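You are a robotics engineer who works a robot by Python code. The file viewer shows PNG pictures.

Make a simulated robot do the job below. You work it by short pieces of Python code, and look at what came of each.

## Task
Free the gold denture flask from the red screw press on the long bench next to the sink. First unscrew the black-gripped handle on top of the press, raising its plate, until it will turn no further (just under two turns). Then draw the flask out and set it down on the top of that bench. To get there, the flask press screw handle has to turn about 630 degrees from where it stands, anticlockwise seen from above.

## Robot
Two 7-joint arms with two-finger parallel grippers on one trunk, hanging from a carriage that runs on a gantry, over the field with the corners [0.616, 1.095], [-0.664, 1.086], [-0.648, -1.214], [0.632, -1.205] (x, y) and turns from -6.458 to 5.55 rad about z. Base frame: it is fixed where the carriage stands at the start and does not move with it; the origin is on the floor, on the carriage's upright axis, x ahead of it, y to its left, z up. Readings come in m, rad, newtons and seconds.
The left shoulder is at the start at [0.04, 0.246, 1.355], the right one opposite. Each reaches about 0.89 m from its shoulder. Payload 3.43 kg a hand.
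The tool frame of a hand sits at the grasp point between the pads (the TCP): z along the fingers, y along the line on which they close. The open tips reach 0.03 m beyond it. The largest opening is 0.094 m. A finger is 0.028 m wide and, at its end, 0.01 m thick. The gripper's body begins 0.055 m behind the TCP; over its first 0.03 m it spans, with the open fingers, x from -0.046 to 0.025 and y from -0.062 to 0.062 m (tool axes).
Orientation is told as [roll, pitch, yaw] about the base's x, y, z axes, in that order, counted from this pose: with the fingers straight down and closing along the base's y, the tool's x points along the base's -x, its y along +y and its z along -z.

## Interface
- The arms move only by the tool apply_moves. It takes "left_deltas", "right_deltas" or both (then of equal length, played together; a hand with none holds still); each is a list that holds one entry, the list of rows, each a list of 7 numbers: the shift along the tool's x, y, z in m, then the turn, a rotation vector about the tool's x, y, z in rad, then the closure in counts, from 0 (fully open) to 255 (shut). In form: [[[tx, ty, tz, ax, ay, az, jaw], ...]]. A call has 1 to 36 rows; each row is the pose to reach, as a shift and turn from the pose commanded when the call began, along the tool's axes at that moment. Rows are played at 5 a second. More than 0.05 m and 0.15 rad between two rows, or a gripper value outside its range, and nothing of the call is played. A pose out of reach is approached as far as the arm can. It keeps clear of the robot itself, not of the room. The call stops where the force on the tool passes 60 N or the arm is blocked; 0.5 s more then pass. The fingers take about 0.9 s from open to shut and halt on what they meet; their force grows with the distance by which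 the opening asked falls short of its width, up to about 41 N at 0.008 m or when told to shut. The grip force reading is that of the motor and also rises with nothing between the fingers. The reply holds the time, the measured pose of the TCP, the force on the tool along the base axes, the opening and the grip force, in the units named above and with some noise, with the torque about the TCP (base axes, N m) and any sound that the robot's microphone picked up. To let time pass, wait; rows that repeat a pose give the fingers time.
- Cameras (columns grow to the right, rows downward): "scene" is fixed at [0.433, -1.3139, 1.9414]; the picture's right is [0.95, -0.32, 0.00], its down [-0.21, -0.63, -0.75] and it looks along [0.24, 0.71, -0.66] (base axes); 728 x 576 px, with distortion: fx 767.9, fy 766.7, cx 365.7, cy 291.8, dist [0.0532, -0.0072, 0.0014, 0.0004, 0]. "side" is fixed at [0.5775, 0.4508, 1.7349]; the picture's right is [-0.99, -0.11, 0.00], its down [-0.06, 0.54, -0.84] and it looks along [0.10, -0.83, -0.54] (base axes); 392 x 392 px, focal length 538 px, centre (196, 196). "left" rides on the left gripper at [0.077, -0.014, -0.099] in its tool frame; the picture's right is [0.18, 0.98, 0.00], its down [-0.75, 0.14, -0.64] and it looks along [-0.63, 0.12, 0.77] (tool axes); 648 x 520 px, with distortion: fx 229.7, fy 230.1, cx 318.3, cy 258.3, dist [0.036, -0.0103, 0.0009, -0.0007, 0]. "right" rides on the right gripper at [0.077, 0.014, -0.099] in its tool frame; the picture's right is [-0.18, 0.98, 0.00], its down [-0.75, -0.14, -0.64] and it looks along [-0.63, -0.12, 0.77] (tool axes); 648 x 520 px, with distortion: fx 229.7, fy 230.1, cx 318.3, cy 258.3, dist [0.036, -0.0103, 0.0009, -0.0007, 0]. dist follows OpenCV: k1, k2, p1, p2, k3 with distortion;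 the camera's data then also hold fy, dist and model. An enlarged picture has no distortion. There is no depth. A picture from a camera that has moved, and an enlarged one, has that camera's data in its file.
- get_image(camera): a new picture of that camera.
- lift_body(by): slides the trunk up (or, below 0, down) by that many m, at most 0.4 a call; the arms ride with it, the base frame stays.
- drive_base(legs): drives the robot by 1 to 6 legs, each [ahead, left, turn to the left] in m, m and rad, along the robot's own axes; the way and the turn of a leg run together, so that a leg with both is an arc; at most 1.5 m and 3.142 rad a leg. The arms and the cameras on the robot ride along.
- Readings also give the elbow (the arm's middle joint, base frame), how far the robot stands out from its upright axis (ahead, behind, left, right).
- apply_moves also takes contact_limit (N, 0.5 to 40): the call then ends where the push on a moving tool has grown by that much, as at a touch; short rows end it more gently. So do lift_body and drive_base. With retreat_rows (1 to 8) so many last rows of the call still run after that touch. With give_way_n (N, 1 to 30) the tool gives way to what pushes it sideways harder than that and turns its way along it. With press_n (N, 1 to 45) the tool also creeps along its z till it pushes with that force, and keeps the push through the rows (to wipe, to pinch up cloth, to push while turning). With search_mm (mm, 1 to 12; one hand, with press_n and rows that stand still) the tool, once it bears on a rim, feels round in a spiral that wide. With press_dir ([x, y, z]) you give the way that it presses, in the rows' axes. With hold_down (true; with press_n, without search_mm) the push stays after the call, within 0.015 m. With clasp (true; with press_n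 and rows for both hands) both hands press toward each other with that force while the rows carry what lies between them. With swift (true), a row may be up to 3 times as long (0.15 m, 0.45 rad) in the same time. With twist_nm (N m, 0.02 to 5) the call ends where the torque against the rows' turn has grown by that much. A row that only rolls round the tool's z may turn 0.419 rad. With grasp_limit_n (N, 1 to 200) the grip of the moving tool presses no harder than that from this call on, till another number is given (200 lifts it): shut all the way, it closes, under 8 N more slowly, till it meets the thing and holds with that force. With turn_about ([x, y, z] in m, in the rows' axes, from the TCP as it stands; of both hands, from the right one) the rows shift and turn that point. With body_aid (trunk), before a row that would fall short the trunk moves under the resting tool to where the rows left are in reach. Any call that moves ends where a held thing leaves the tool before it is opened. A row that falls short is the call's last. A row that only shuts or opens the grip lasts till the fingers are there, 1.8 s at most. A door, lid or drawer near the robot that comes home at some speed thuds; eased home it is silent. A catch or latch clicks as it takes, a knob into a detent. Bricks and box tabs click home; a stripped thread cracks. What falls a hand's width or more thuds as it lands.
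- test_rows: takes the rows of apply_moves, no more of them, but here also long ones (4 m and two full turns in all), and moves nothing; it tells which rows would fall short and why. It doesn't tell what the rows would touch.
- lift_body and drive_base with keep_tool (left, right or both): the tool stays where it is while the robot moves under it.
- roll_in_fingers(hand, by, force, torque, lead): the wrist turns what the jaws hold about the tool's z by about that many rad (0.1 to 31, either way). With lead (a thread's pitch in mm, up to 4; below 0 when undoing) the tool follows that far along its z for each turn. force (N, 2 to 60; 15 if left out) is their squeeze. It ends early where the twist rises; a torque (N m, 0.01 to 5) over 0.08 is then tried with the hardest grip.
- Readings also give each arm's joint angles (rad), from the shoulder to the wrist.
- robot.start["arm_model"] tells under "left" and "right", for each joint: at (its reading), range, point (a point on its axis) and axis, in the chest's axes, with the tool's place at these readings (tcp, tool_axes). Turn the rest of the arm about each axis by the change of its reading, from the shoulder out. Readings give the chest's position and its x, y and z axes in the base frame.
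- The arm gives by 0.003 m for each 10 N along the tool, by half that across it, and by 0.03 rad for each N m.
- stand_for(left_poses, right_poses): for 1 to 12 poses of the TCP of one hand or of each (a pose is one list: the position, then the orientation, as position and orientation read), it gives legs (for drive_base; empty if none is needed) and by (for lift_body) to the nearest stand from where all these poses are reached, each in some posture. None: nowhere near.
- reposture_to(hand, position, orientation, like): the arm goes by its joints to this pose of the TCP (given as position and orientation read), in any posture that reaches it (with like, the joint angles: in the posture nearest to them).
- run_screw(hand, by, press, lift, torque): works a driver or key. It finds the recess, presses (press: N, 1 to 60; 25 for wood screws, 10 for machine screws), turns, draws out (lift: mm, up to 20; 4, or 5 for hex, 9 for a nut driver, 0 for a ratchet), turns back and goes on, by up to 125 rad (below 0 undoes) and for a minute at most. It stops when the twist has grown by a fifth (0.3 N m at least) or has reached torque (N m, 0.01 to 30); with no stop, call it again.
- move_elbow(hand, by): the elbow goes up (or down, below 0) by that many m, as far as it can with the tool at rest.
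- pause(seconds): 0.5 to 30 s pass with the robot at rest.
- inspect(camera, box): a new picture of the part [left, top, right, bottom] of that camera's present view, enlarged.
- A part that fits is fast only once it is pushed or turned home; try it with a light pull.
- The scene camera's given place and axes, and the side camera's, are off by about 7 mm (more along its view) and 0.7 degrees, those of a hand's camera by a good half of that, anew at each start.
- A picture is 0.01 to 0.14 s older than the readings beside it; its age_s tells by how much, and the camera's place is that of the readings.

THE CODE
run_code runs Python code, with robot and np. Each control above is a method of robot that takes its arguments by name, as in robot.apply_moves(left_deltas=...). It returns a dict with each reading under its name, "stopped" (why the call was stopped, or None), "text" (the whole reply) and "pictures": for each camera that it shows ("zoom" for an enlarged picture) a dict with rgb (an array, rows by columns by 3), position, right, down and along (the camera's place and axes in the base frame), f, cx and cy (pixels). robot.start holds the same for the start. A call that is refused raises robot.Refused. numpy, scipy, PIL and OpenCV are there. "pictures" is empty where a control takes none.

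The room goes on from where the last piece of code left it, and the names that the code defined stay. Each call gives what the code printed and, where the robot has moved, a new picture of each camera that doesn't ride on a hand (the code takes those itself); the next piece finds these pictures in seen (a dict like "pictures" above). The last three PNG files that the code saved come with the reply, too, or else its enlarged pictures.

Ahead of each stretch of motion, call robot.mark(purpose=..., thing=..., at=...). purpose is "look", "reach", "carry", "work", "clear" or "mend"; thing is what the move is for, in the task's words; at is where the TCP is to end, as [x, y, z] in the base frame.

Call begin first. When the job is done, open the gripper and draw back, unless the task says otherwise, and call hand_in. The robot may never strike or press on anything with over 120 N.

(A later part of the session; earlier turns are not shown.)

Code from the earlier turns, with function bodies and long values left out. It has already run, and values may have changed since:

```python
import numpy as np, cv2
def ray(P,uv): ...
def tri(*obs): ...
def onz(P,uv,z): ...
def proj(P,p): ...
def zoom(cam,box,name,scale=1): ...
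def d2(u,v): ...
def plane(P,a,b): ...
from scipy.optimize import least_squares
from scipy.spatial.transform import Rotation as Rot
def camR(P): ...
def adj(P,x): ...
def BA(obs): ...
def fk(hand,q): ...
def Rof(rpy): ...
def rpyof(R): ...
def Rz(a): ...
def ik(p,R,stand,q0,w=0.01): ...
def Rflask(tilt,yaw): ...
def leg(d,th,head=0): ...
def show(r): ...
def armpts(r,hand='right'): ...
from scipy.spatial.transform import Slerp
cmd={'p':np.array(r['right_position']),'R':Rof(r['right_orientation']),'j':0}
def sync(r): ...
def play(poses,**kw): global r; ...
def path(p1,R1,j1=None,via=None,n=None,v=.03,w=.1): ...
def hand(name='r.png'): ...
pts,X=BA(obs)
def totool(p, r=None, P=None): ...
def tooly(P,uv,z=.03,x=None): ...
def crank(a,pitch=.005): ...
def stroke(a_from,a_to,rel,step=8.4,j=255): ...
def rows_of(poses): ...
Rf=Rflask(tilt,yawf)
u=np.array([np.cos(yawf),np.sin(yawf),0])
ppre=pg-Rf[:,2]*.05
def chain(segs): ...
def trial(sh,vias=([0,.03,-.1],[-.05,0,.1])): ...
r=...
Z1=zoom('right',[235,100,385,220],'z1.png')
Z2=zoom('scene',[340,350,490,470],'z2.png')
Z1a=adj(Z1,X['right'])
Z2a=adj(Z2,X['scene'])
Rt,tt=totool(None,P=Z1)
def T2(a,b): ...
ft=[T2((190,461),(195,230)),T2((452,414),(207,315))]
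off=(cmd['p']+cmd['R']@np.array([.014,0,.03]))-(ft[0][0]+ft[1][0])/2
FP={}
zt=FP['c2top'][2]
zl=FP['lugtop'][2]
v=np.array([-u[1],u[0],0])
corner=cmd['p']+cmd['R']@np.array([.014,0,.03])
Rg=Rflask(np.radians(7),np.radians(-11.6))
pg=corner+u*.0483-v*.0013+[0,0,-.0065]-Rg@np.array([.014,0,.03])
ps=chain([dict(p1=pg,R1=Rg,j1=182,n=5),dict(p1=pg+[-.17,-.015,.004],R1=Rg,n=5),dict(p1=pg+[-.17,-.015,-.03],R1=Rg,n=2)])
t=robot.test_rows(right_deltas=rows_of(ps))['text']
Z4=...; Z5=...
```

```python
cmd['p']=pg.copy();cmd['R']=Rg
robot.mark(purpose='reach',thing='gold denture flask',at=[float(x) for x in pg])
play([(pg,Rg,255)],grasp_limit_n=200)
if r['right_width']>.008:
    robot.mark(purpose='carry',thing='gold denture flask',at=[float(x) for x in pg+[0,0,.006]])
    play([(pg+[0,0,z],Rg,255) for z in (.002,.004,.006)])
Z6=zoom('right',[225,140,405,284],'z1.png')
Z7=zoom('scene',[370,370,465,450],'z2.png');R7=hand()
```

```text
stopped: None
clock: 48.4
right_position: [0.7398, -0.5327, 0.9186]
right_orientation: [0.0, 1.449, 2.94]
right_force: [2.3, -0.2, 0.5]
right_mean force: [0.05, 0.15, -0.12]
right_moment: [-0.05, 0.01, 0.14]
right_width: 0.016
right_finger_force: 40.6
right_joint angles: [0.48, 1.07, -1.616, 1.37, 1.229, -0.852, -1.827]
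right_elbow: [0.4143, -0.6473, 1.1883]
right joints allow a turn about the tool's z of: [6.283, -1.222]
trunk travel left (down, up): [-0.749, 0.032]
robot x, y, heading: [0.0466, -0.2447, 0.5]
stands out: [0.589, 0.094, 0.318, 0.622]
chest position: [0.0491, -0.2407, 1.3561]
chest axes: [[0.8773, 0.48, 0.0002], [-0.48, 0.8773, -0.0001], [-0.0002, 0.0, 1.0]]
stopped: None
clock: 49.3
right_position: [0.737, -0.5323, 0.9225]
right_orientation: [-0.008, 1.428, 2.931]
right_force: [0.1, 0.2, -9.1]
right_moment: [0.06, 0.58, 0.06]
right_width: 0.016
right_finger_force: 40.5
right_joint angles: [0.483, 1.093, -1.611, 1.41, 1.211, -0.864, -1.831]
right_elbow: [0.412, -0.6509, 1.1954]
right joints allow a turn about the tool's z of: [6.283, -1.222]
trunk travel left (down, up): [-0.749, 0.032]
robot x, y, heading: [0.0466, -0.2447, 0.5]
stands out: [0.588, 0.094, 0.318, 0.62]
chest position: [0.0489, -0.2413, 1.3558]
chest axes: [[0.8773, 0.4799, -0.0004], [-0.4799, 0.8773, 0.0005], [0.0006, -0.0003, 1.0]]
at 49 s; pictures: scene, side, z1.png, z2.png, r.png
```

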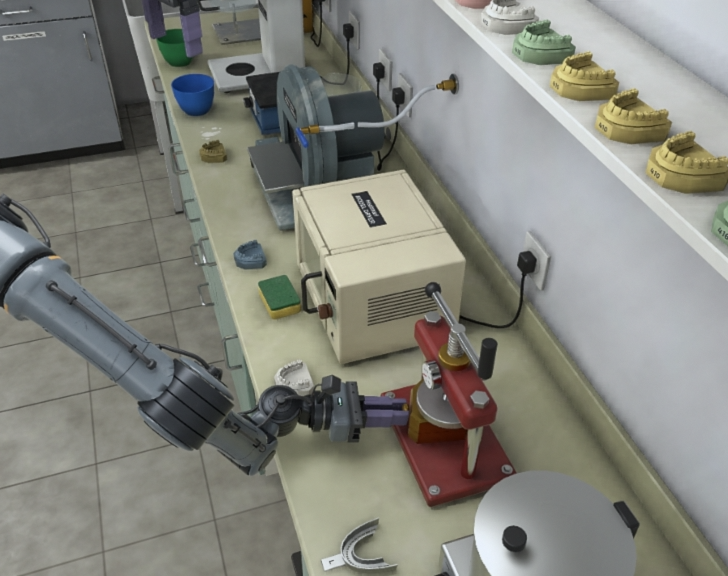

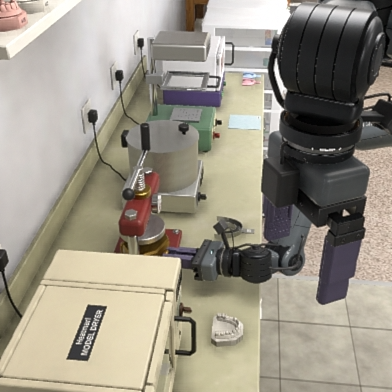

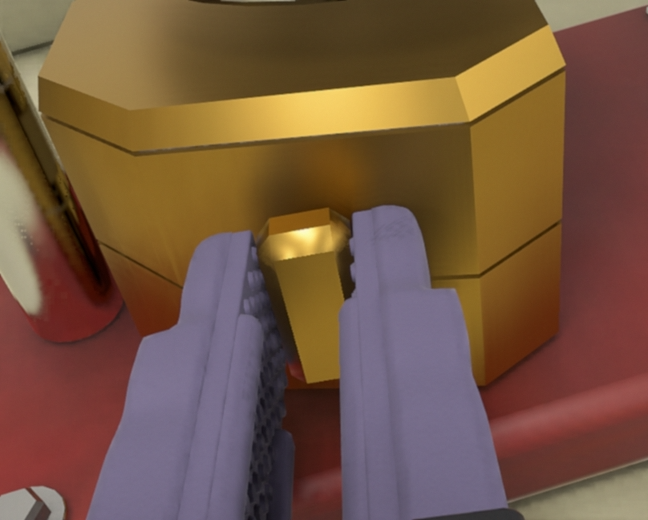

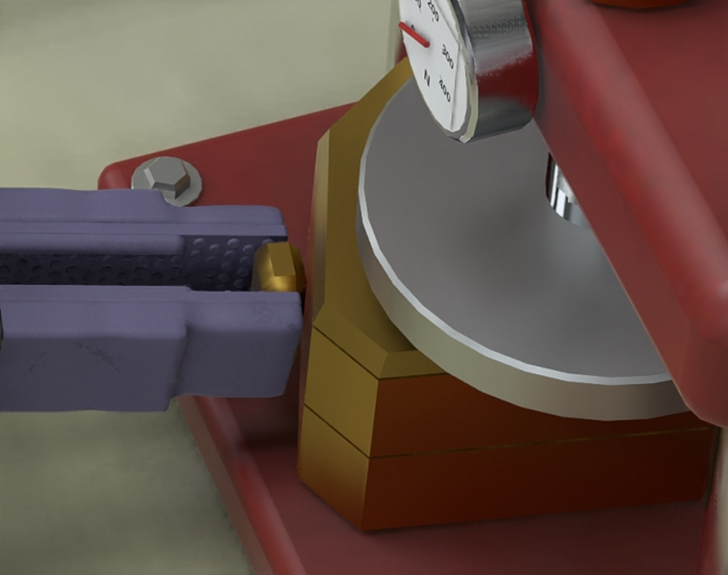

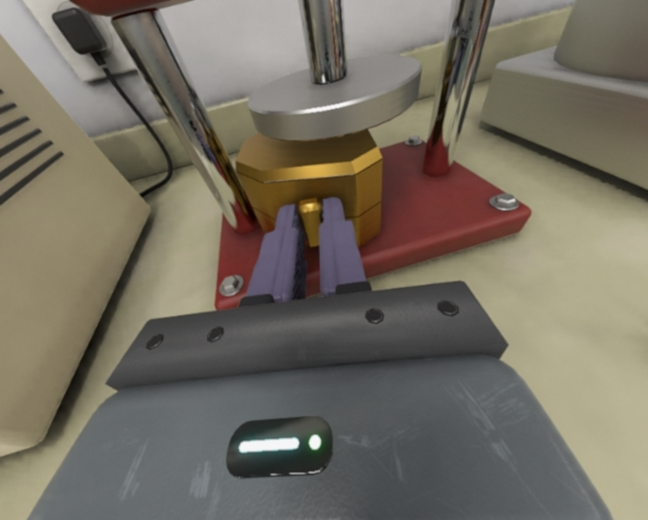

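```python
Rc2=Rflask(np.radians(7)-.036,np.radians(-11.6))
p1=pg+[-.04,-.004,.0065]
robot.mark(purpose='carry',thing='gold denture flask',at=[float(x) for x in p1])
ps=path(p1,Rc2,n=6)
Rs=Slerp([0,1],Rot.from_matrix([Rg,Rc2]))
ps=[(p,Rs(min(1,(i+1)/3)).as_matrix(),j) for i,(p,R,j) in enumerate(ps)]
play(ps)
Z8=zoom('right',[225,140,405,284],'z1.png')
Z9=zoom('scene',[350,370,465,465],'z2.png');R7=hand()
```

```text
stopped: None
clock: 51.8
right_position: [0.6996, -0.5372, 0.9255]
right_orientation: [-0.022, 1.483, 2.916]
right_force: [0.5, -0.1, -9.1]
right_moment: [0.14, 0.64, 0.02]
right_width: 0.016
right_finger_force: 40.7
right_joint angles: [0.349, 1.073, -1.538, 1.452, 1.422, -0.806, -1.998]
right_elbow: [0.3992, -0.6538, 1.1757]
right joints allow a turn about the tool's z of: [5.236, -1.047]
trunk travel left (down, up): [-0.749, 0.032]
robot x, y, heading: [0.0466, -0.2447, 0.5]
stands out: [0.589, 0.094, 0.318, 0.606]
chest position: [0.0488, -0.2412, 1.3562]
chest axes: [[0.8773, 0.4799, -0.0004], [-0.4799, 0.8773, 0.0007], [0.0007, -0.0004, 1.0]]
at 52 s; pictures: scene, side, z1.png, z2.png, r.png
```

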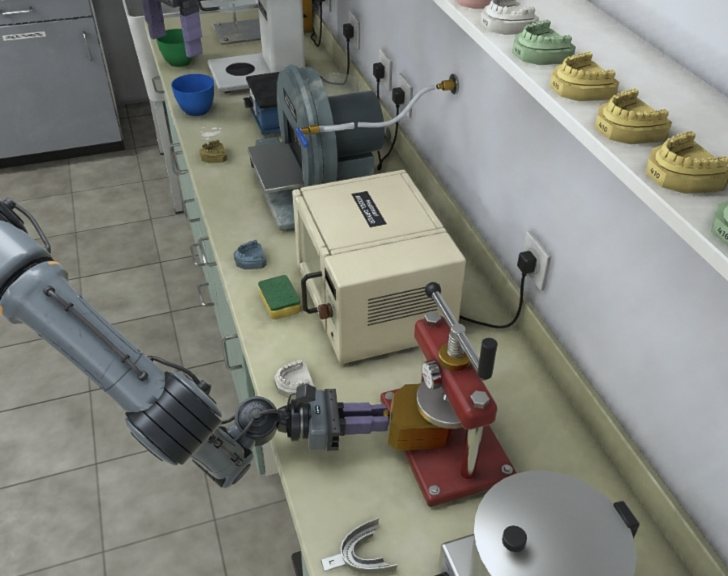

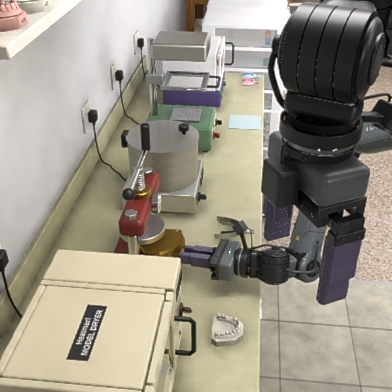

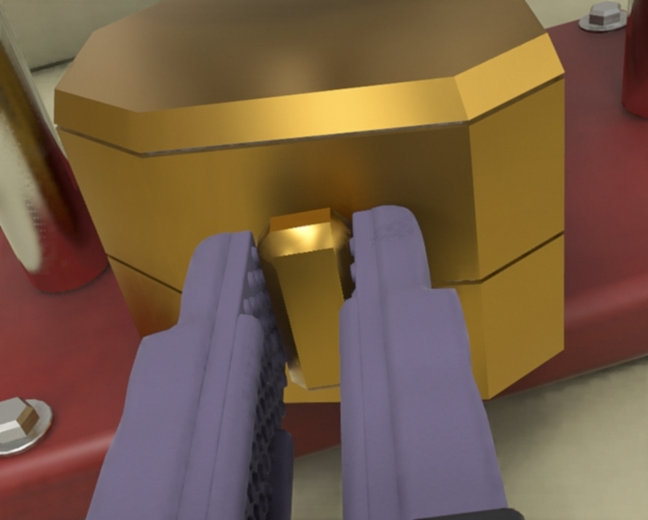

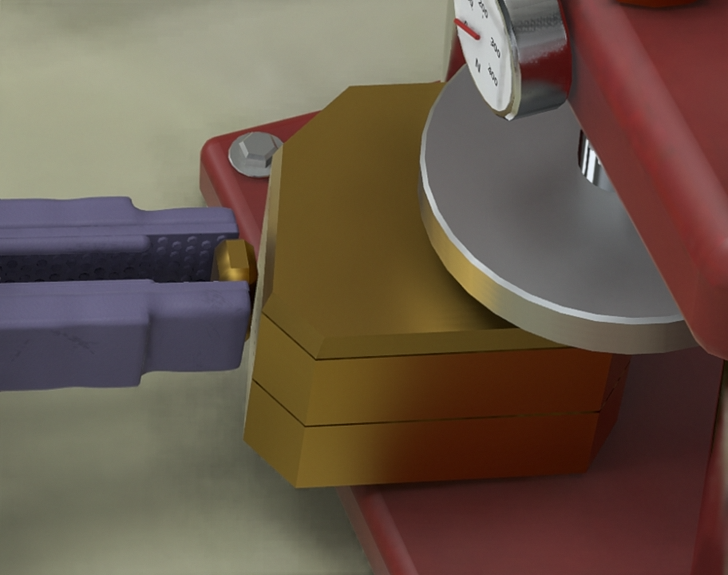

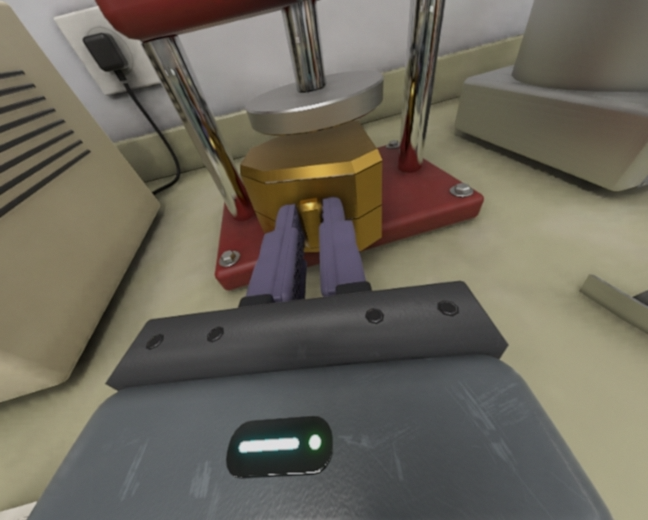

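```python
Z5a=adj(Z5,X['scene'])
MP={'c2top':[.7619,-.5671,.9447],'c2seam':[.7619,-.5671,.9158],'c2bot':[.7619,-.5671,.8892],'c1top':[.7711,-.5857,.9447],'c1seam':[.7711,-.5857,.9158],'c1bot':[.7711,-.5857,.8892],'c3top':[.7816,-.5153,.9447],'c4top':[.8079,-.4981,.9447]}
MP['dseam']=onz(Z5a,(713,427),.9158);print(MP['dseam'],onz(Z5a,(379,532),.8892),onz(Z5a,(314,479),.8892),onz(Z5a,(700,497),.8892))
cF=np.array([.8195,-.5475,.917])
def fitpose(views,x0,free_d=False):
    def res(x):
        Rr=Rot.from_rotvec(x[3:6]).as_matrix();out=[]
        for P,ob in views:
            for n,uv in ob.items():
                if n[0]=='d': m=np.array(MP['c1'+n[1:]])+u*x[6]
                else: m=np.array(MP[n])
                out+=list(proj(P,Rr@(m-cF)+cF+x[:3])-uv)
        return np.r_[out,(x[6]-.08)*100]
    s=least_squares(res,np.r_[x0,0,0,0,.08]);x=s.x;Rr=Rot.from_rotvec(x[3:6]).as_matrix()
    print('shift',x[:3],'rot',x[3:6],'len',x[6],'rms',np.sqrt(np.mean(s.fun**2)))
    for n,(a,b) in dict(near=(-.0523,-.032),far=(.0523,-.032),far2=(.0425,.024),far3=(.02,.046),far4=(.04,-.0486)).items():
        print('  ',n,Rr@(u*a+v*b+[0,0,.8892-.917])+cF+x[:3]-[0,0,.8892])
    return x
o9=dict(c2top=(262,312),c2seam=(253,379),c2bot=(244,438),c1top=(316,359),c1seam=(305,426),c1bot=(296,487),dseam=(601,411),dbot=(587,471))
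o8=dict(c2top=(469,124),c2seam=(480,283),c1top=(565,75),c1seam=(564,232),c1bot=(564,349),c2bot=(488,399),c3top=(143,156),c4top=(56,125))
fitpose([(adj(Z9,X['scene']),o9)],[-.04,0,0]);fitpose([(adj(Z8,X['right']),o8)],[-.04,0,0]);fitpose([(adj(Z9,X['scene']),o9),(adj(Z8,X['right']),o8)],[-.04,0,0])
o4=dict(c2top=(465,122),c2seam=(474,275),c1top=(560,65),c1seam=(557,218),c1bot=(556,330),c3top=(132,156),c4top=(34,117))
fitpose([(adj(Z4,X['right']),o4)],[0,0,0])
Za=zoom('side',[135,215,215,280],'z3.png',2)
Zb=zoom('right',[275,185,345,255],'z1.png')
Zc=zoom('scene',[365,392,410,437],'z2.png')
```

```text
[ 0.8478 -0.6002  0.9158] [ 0.7711 -0.586   0.8892] [ 0.762  -0.5668  0.8892] [ 0.8473 -0.5999  0.8892]
shift [-0.043  -0.0093  0.0093] rot [ 0.0217  0.0591 -0.0107] len 0.08156451633785 rms 0.681360056748445
   near [ 0.7172 -0.5768  0.0123]
   far [ 0.8194 -0.5981  0.0058]
   far2 [ 0.8213 -0.5413  0.0069]
   far3 [ 0.8039 -0.5152  0.0085]
   far4 [ 0.804  -0.6119  0.0064]
shift [-0.0404 -0.0059  0.0031] rot [ 0.0079  0.0573 -0.0464] len 0.08 rms 0.9192919097713375
   near [ 0.7192 -0.5717  0.0063]
   far [ 0.8206 -0.5967  0.0003]
   far2 [ 0.8245 -0.54    0.0006]
   far3 [ 0.8079 -0.5133  0.0018]
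   far4 [ 0.8047 -0.6099  0.0011]
shift [-0.0404 -0.0052  0.003 ] rot [ 0.0149  0.0548 -0.0285] len 0.08172905058615218 rms 1.4759438463045906
   near [ 0.7196 -0.5719  0.0059]
   far [ 0.8214 -0.5951  0.    ]
   far2 [ 0.8243 -0.5383  0.0007]
   far3 [ 0.8073 -0.5119  0.0021]
   far4 [ 0.8058 -0.6085  0.0007]
shift [ 0.0008 -0.0008 -0.0008] rot [-0.0052  0.005  -0.0145] len 0.08 rms 1.2413547408983951
   near [ 0.7623 -0.5689 -0.0004]
   far [ 0.8646 -0.5907 -0.0008]
   far2 [ 0.8667 -0.5338 -0.0011]
   far3 [ 0.8493 -0.5076 -0.0012]
   far4 [ 0.8491 -0.6043 -0.0007]
at 52 s; pictures: z3.png, z1.png, z2.png
```

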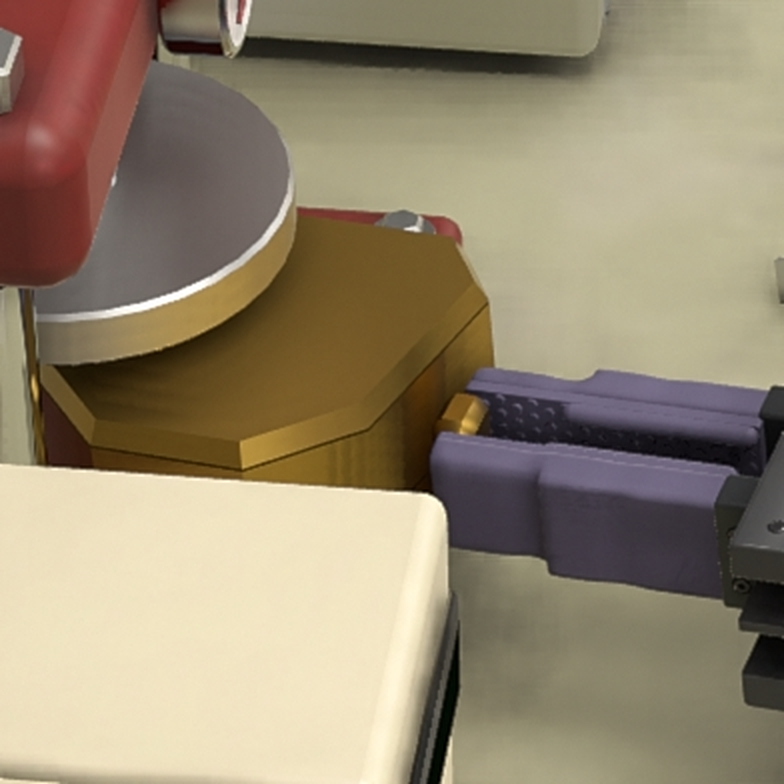

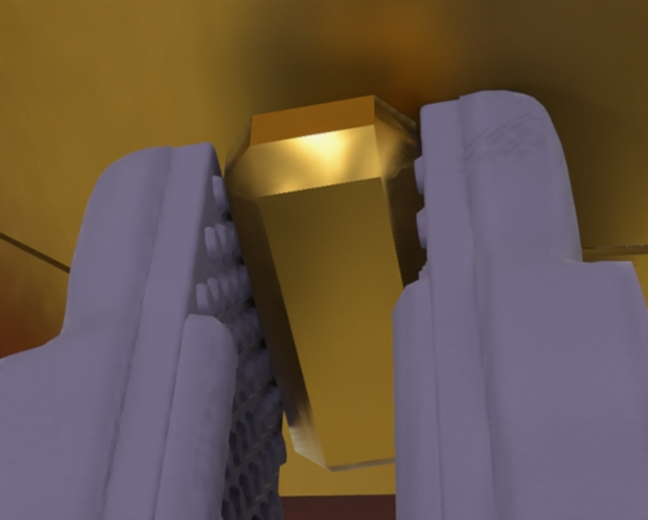

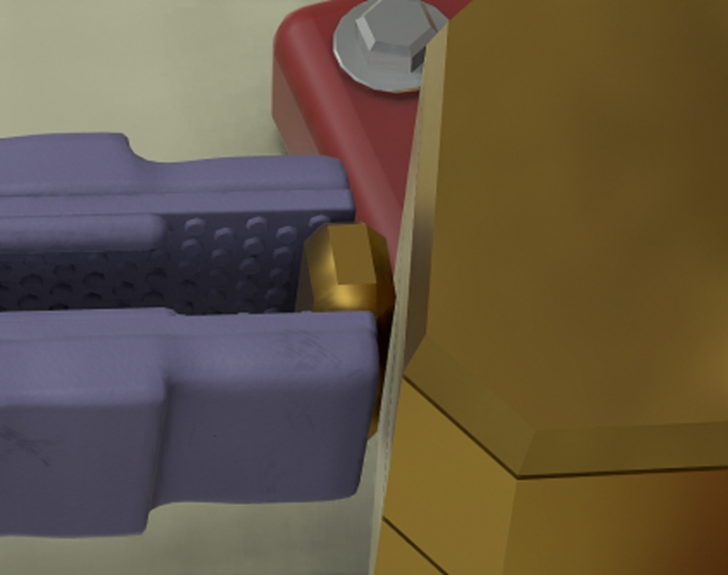

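```python
p1=cmd['p'].copy()
def dp(s,z): return (p1+[-s,-.08*s,z],Rc2,255)
ps=[dp(s,z) for s,z in [(.004,0),(.011,0),(.02,-.0005),(.03,-.001),(.04,-.001),(.05,-.001),(.058,-.001),(.064,-.001),(.069,-.001),(.072,-.001),(.074,-.0015),(.076,-.002),(.078,-.003),(.08,-.0045),(.082,-.006),(.084,-.007)]]
rest=[dp(.1,-.018),dp(.13,-.025),dp(.13,-.035),dp(.18,-.025)]
t=robot.test_rows(right_deltas=rows_of(ps+rest))['text'];print(t)
if 'every row' in t:
    robot.mark(purpose='carry',thing='gold denture flask',at=[float(x) for x in ps[-1][0]])
    play(ps)
    Z8=zoom('right',[225,140,405,284],'z1.png')
    Z9=zoom('scene',[305,385,430,490],'z2.png');Za=zoom('side',[160,215,240,285],'z3.png',2)
```

```text
every row is in reach
stopped: None
clock: 55.5
right_position: [0.6145, -0.5439, 0.9173]
right_orientation: [-0.047, 1.472, 2.895]
right_force: [-1.4, 0.9, -9.7]
right_moment: [0.13, 0.57, 0.09]
right_width: 0.0152
right_finger_force: 41.1
right_joint angles: [-0.353, 0.899, -0.71, 1.665, 1.368, -0.428, -2.307]
right_elbow: [0.2771, -0.6875, 1.135]
right joints allow a turn about the tool's z of: [5.934, -0.698]
trunk travel left (down, up): [-0.749, 0.032]
robot x, y, heading: [0.0466, -0.2447, 0.5]
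stands out: [0.589, 0.094, 0.318, 0.581]
chest position: [0.0488, -0.2412, 1.3562]
chest axes: [[0.8773, 0.4799, -0.0004], [-0.4799, 0.8773, 0.0007], [0.0007, -0.0004, 1.0]]
at 55 s; pictures: scene, side, z1.png, z2.png, z3.png
```

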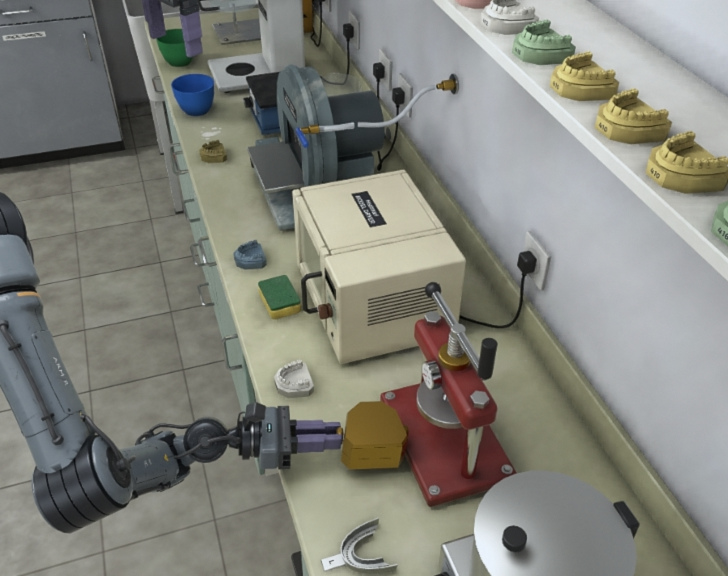

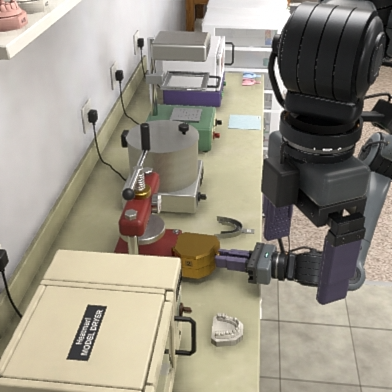

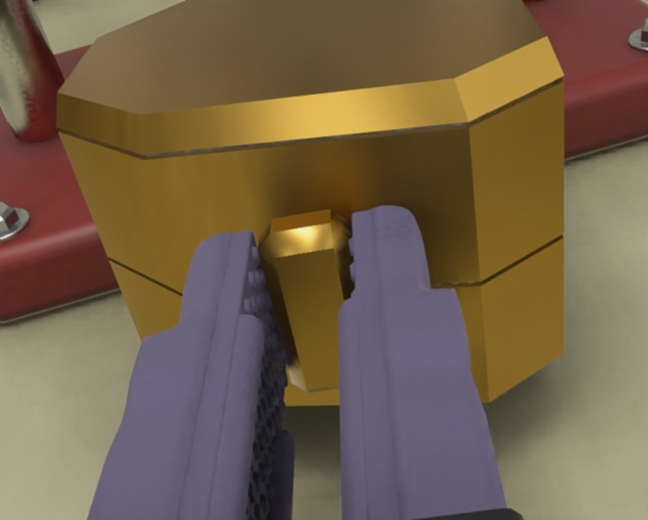

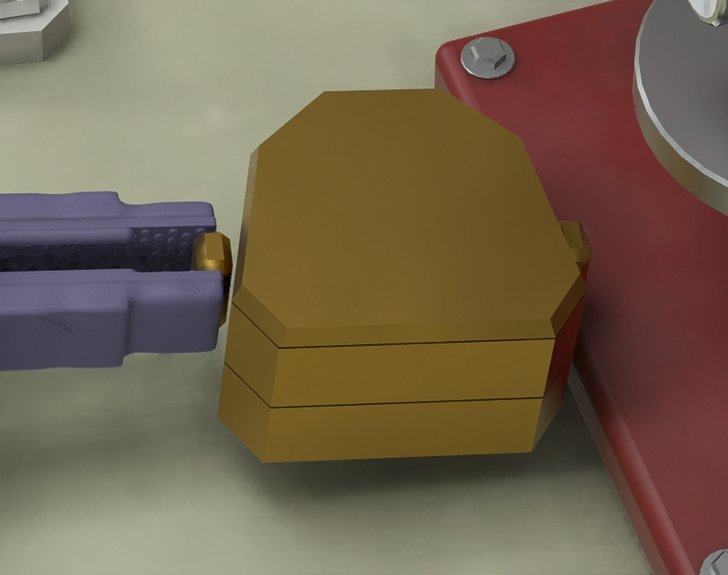

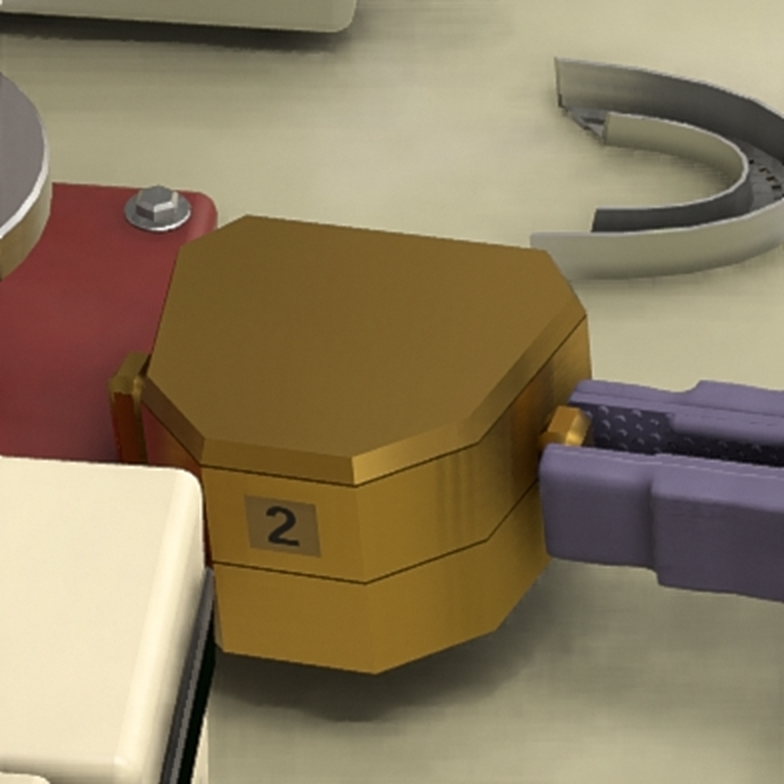

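```python
o9=dict(c2top=(233,301),c2seam=(225,363),c2bot=(218,416),c1top=(279,347),c1seam=(270,407),c1bot=(263,462),dseam=(554,338),dbot=(532,451))
o8=dict(c2top=(469,125),c2seam=(480,285),c1top=(564,78),c1seam=(563,236),c1bot=(563,356),c2bot=(488,402),c3top=(146,158),c4top=(59,130))
fitpose([(adj(Z9,X['scene']),{k:x for k,x in o9.items() if k!='dseam'}),(adj(Z8,X['right']),o8)],[-.12,0,0])
Rs=Slerp([0,1],Rot.from_matrix([Rc2,Rg]))
def dq(s,z,k=1,j=255):
    R=Rs(k).as_matrix();return (p1+[-s,-.08*s,z]+(Rc2-R)@np.array([0,0,.025]),R,j)
tab=[(.0855,-.0078),(.087,-.0088),(.0885,-.010),(.09,-.0112),(.0915,-.0124),(.093,-.0136),(.095,-.0148),(.098,-.016),(.103,-.0168),(.11,-.0174),(.117,-.018),(.123,-.019),(.126,-.02)]
ps=[dq(s,z,min(1,(i+1)/8)) for i,(s,z) in enumerate(tab)]
robot.mark(purpose='carry',thing='gold denture flask',at=[float(x) for x in dq(.126,-.031)[0]])
play(ps)
Z8=zoom('right',[225,140,405,284],'z1.png')
Z9=zoom('scene',[280,400,405,505],'z2.png');Za=zoom('side',[175,220,255,290],'z3.png',2)
```

```text
shift [-0.1248 -0.0115 -0.0073] rot [ 0.0267  0.0894 -0.0228] len 0.08221213385278567 rms 1.8591490217080409
   near [ 0.6344 -0.5782 -0.0026]
   far [ 0.7361 -0.6007 -0.0123]
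   far2 [ 0.7387 -0.5439 -0.011 ]
   far3 [ 0.7216 -0.5176 -0.0087]
   far4 [ 0.7206 -0.6143 -0.0113]
stopped: None
clock: 58.6
right_position: [0.5748, -0.5458, 0.9078]
right_orientation: [-0.002, 1.455, 2.934]
right_force: [0.6, 0.3, -5.6]
right_moment: [-0.12, 0.16, 0.05]
right_width: 0.0152
right_finger_force: 41.3
right_joint angles: [-0.578, 0.7, -0.41, 1.744, 1.23, -0.234, -2.423]
right_elbow: [0.1954, -0.6817, 1.1165]
right joints allow a turn about the tool's z of: [5.934, -0.524]
trunk travel left (down, up): [-0.749, 0.032]
robot x, y, heading: [0.0466, -0.2447, 0.5]
stands out: [0.589, 0.163, 0.318, 0.554]
chest position: [0.0491, -0.2413, 1.356]
chest axes: [[0.8773, 0.4799, -0.0001], [-0.4799, 0.8773, 0.0003], [0.0003, -0.0002, 1.0]]
at 59 s; pictures: scene, side, z1.png, z2.png, z3.png
```

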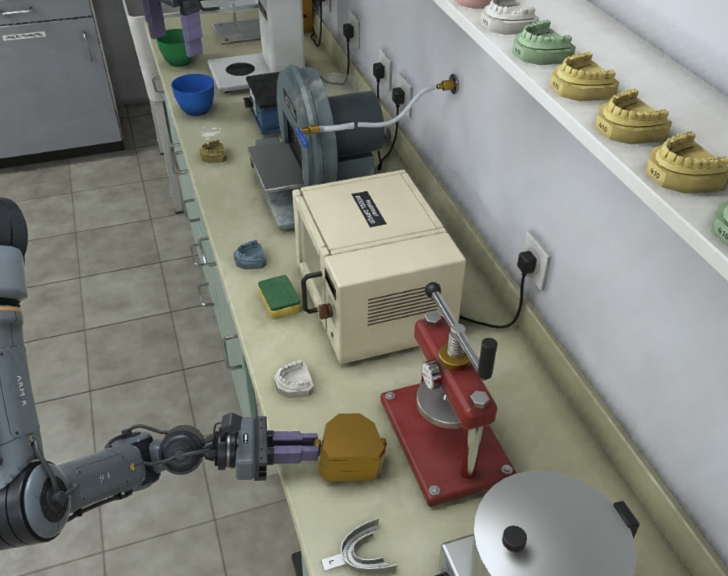

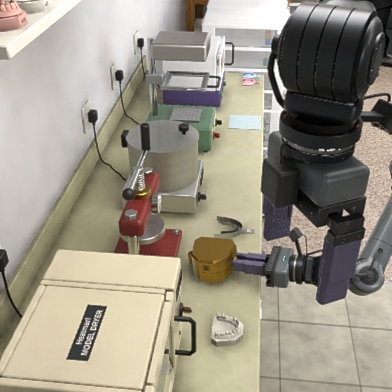

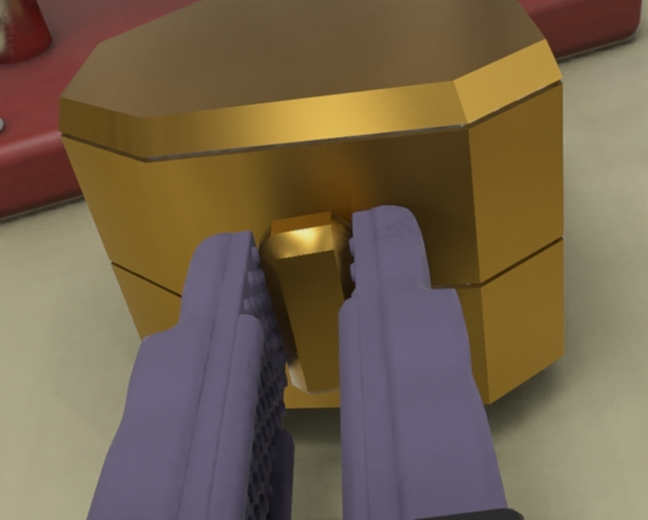

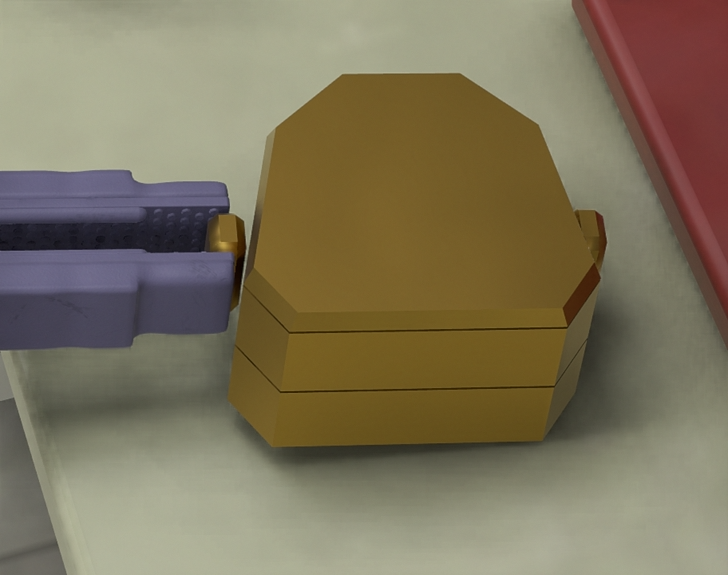

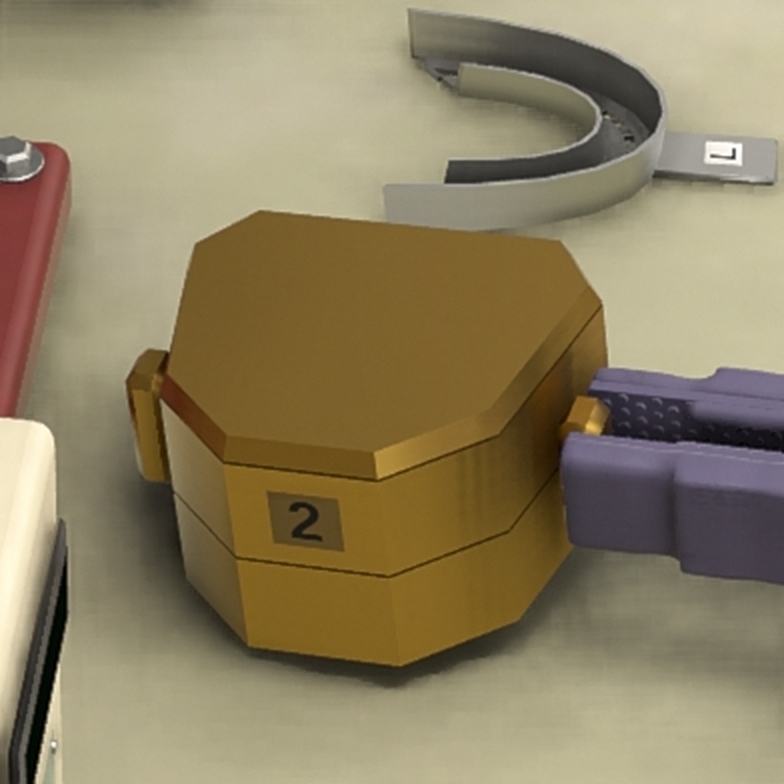

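```python
o9=dict(c2top=(245,287),c2seam=(236,348),c2bot=(228,400),c1top=(290,332),c1seam=(281,392),c1bot=(274,446),dseam=(554,386),dbot=(542,440))
o8=dict(c2top=(467,126),c2seam=(480,286),c1top=(562,81),c1seam=(563,238),c1bot=(563,356),c2bot=(489,404),c3top=(148,161),c4top=(62,134))
x=fitpose([(adj(Z9,X['scene']),o9),(adj(Z8,X['right']),o8)],[-.16,0,0])
ps=[dq(.126,z) for z in np.arange(-.022,-.0361,-.002)]
robot.mark(purpose='carry',thing='gold denture flask',at=[float(x) for x in dq(.126,-.031)[0]])
play(ps,contact_limit=9)
Z8=zoom('right',[225,140,405,284],'z1.png')
Z9=zoom('scene',[280,400,405,505],'z2.png');Za=zoom('side',[175,220,255,290],'z3.png',2)
```

```text
shift [-0.1654 -0.0155 -0.0193] rot [ 0.0228  0.1093 -0.0206] len 0.0815405508385322 rms 2.3760408403591877
   near [ 0.5935 -0.5824 -0.0133]
   far [ 0.695  -0.6047 -0.025 ]
   far2 [ 0.6975 -0.5479 -0.0239]
   far3 [ 0.6804 -0.5216 -0.0214]
   far4 [ 0.6795 -0.6183 -0.0236]
stopped: stopped in row 8 (right hand): the force on the tool changed by as much as was asked; the commanded pose now lies on the row's line, as far along as the tool got
clock: 61.0
right_position: [0.5723, -0.546, 0.8947]
right_orientation: [-0.009, 1.466, 2.925]
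right_force: [-0.8, 0.6, -3.2]
right_moment: [-0.01, -0.02, 0.0]
right_width: 0.0152
right_finger_force: 41.0
right_joint angles: [-0.555, 0.672, -0.422, 1.686, 1.227, -0.197, -2.402]
right_elbow: [0.1931, -0.6707, 1.1087]
right joints allow a turn about the tool's z of: [5.934, -0.698]
trunk travel left (down, up): [-0.749, 0.032]
robot x, y, heading: [0.0466, -0.2447, 0.5]
stands out: [0.589, 0.161, 0.318, 0.553]
chest position: [0.0491, -0.2414, 1.356]
chest axes: [[0.8773, 0.48, -0.0002], [-0.48, 0.8773, 0.0003], [0.0004, -0.0001, 1.0]]
stopped in row 8 (right hand): the force on the tool changed by as much as was asked; the commanded pose now lies on the row's line, as far along as the tool got
at 61 s; pictures: scene, side, z1.png, z2.png, z3.png
```

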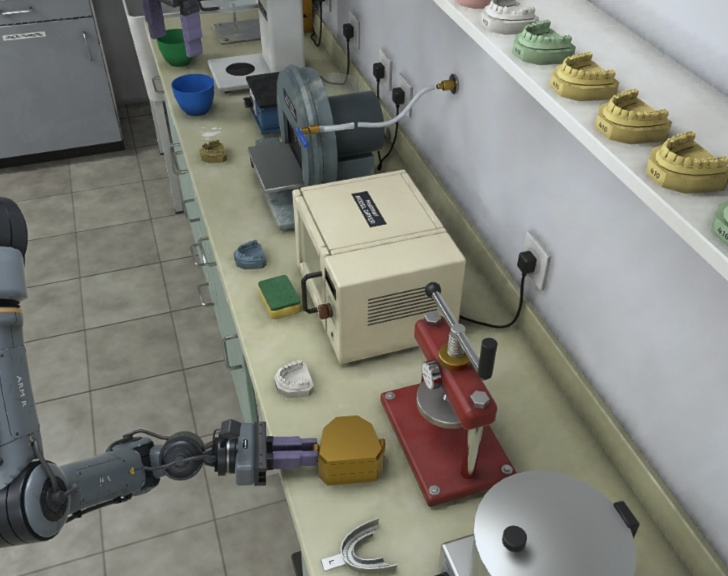

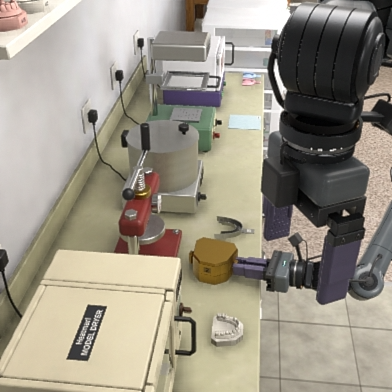

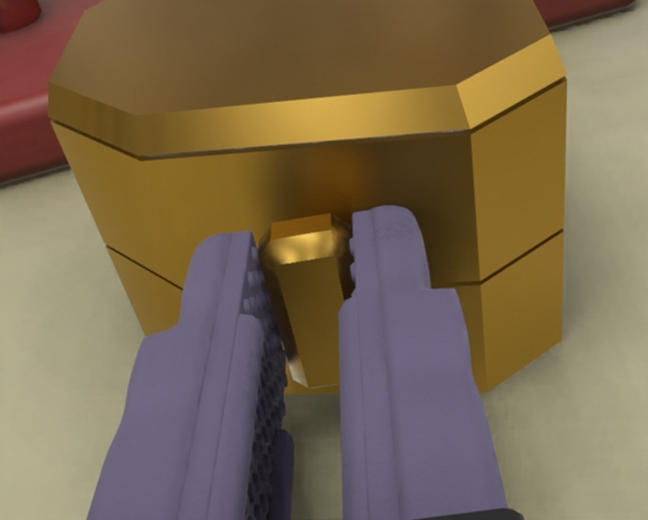

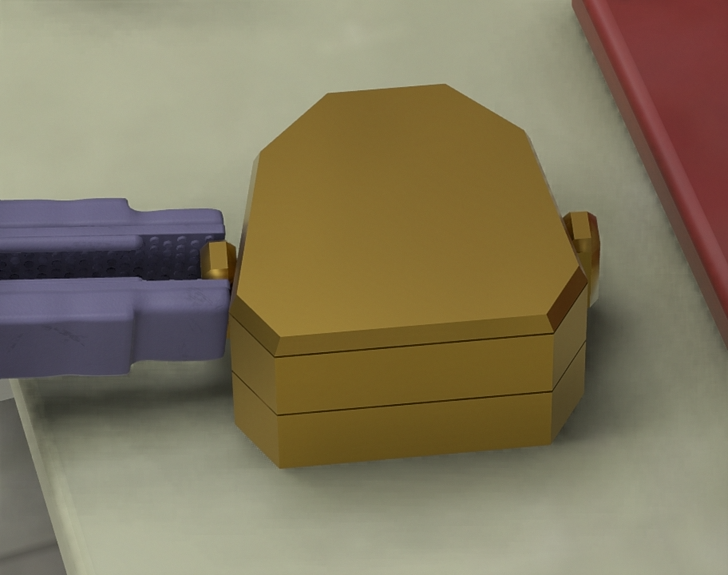

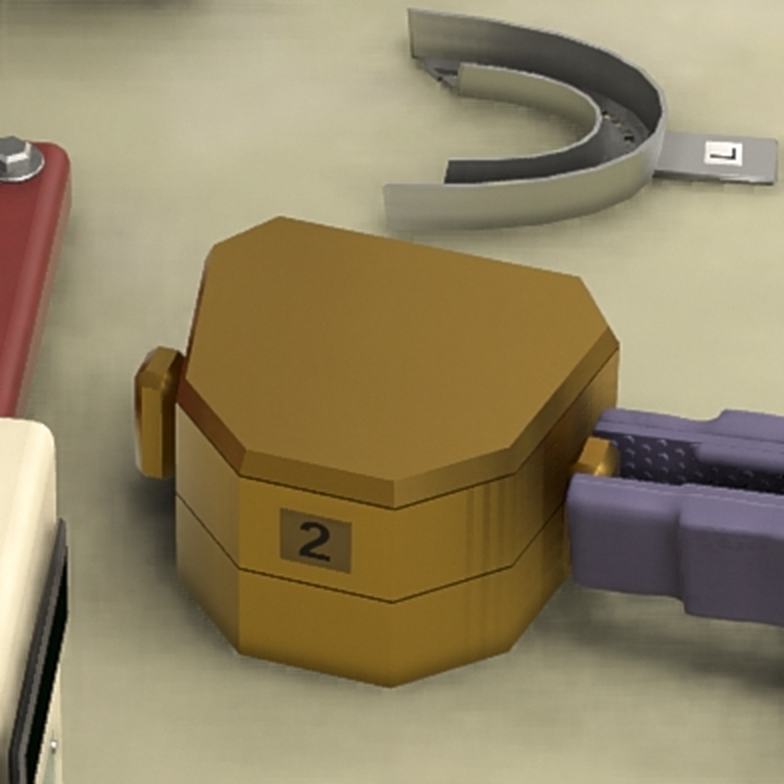

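```python
p=cmd['p'].copy();Rr=cmd['R']
ps=[(p,Rr,190)]+[(p-u*s+[0,0,z],Rr,j) for s,z,j in [(.005,.001,190),(.015,.003,190),(.03,.009,170),(.048,.02,110),(.065,.036,50),(.077,.052,0),(.082,.06,0)]]
t=robot.test_rows(right_deltas=rows_of(ps))['text'];print(t)
if 'every row' in t:
    robot.mark(purpose='clear',thing='gold denture flask',at=[float(x) for x in ps[-1][0]])
    play(ps);R9=hand()
    Zf=zoom('scene',[260,260,570,576],'z2.png');Za=zoom('side',[90,110,290,360],'z3.png',2)
```

```text
every row is in reach
stopped: None
clock: 63.9
right_position: [0.4942, -0.5318, 0.955]
right_orientation: [-0.028, 1.444, 2.908]
right_force: [0.0, 0.8, 0.0]
right_moment: [-0.03, -0.01, -0.01]
right_width: 0.094
right_finger_force: 0.1
right_joint angles: [-0.846, 0.555, -0.29, 2.054, 1.227, -0.098, -2.639]
right_elbow: [0.1106, -0.6848, 1.1398]
right joints allow a turn about the tool's z of: [5.934, -0.349]
trunk travel left (down, up): [-0.749, 0.032]
robot x, y, heading: [0.0466, -0.2447, 0.5]
stands out: [0.589, 0.241, 0.318, 0.532]
chest position: [0.0492, -0.2414, 1.3561]
chest axes: [[0.8773, 0.48, 0.0], [-0.48, 0.8773, 0.0001], [0.0001, 0.0, 1.0]]
at 64 s; pictures: scene, side, r.png, z2.png, z3.png
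```

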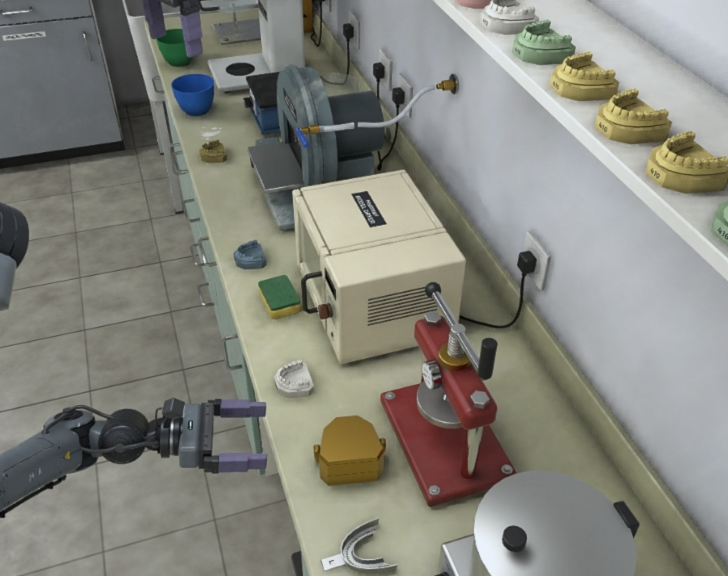

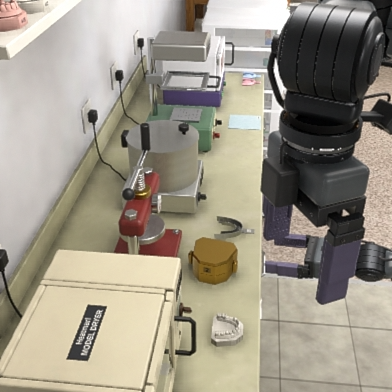

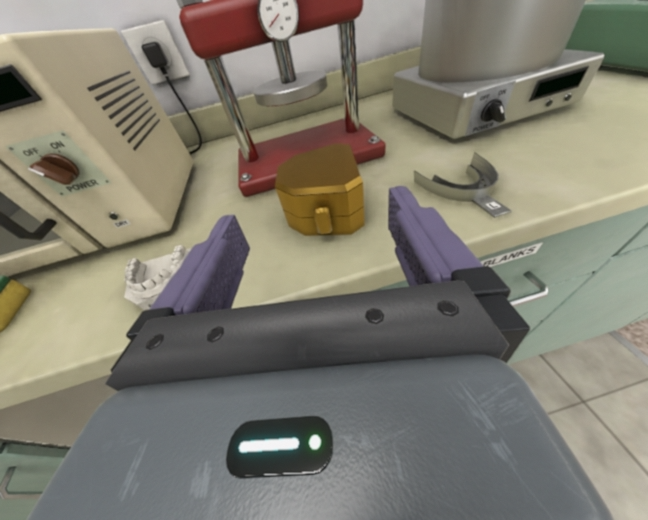

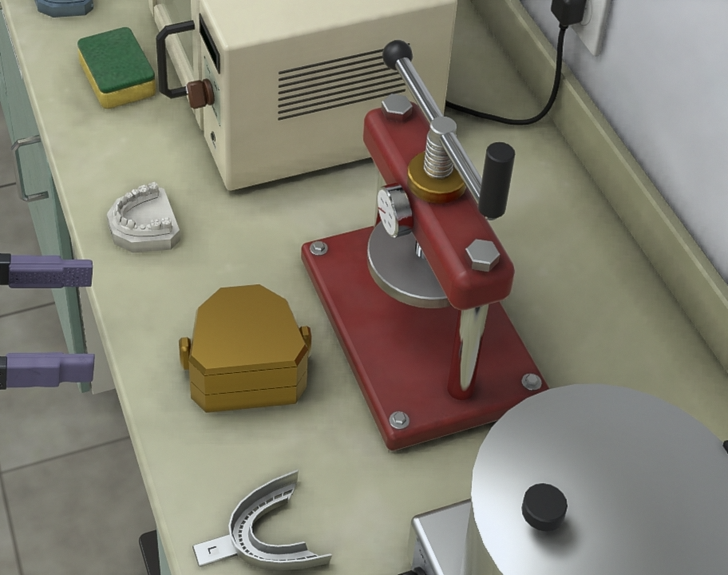

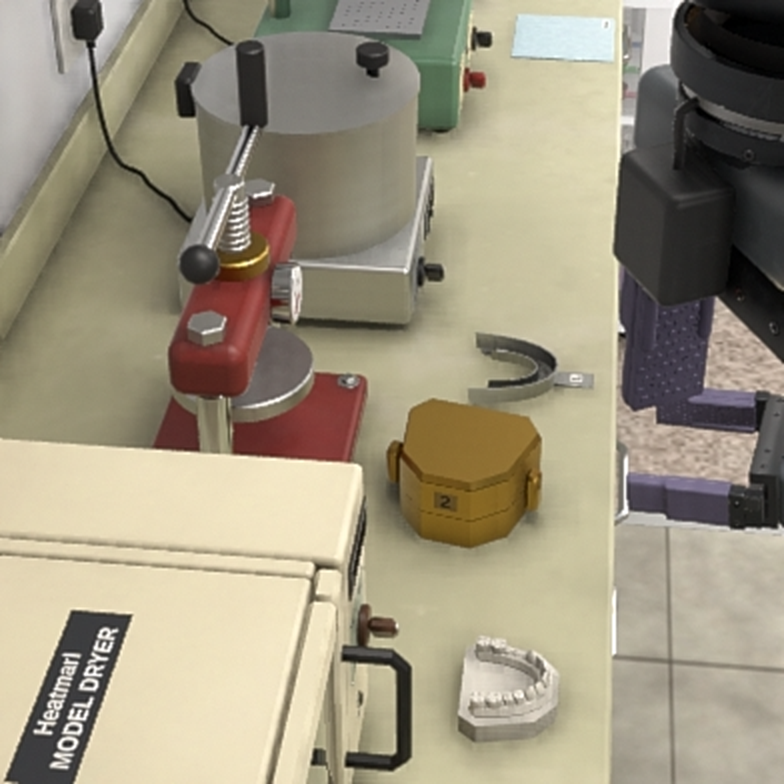

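Request:
hand_in()

```text
Handed in.
```

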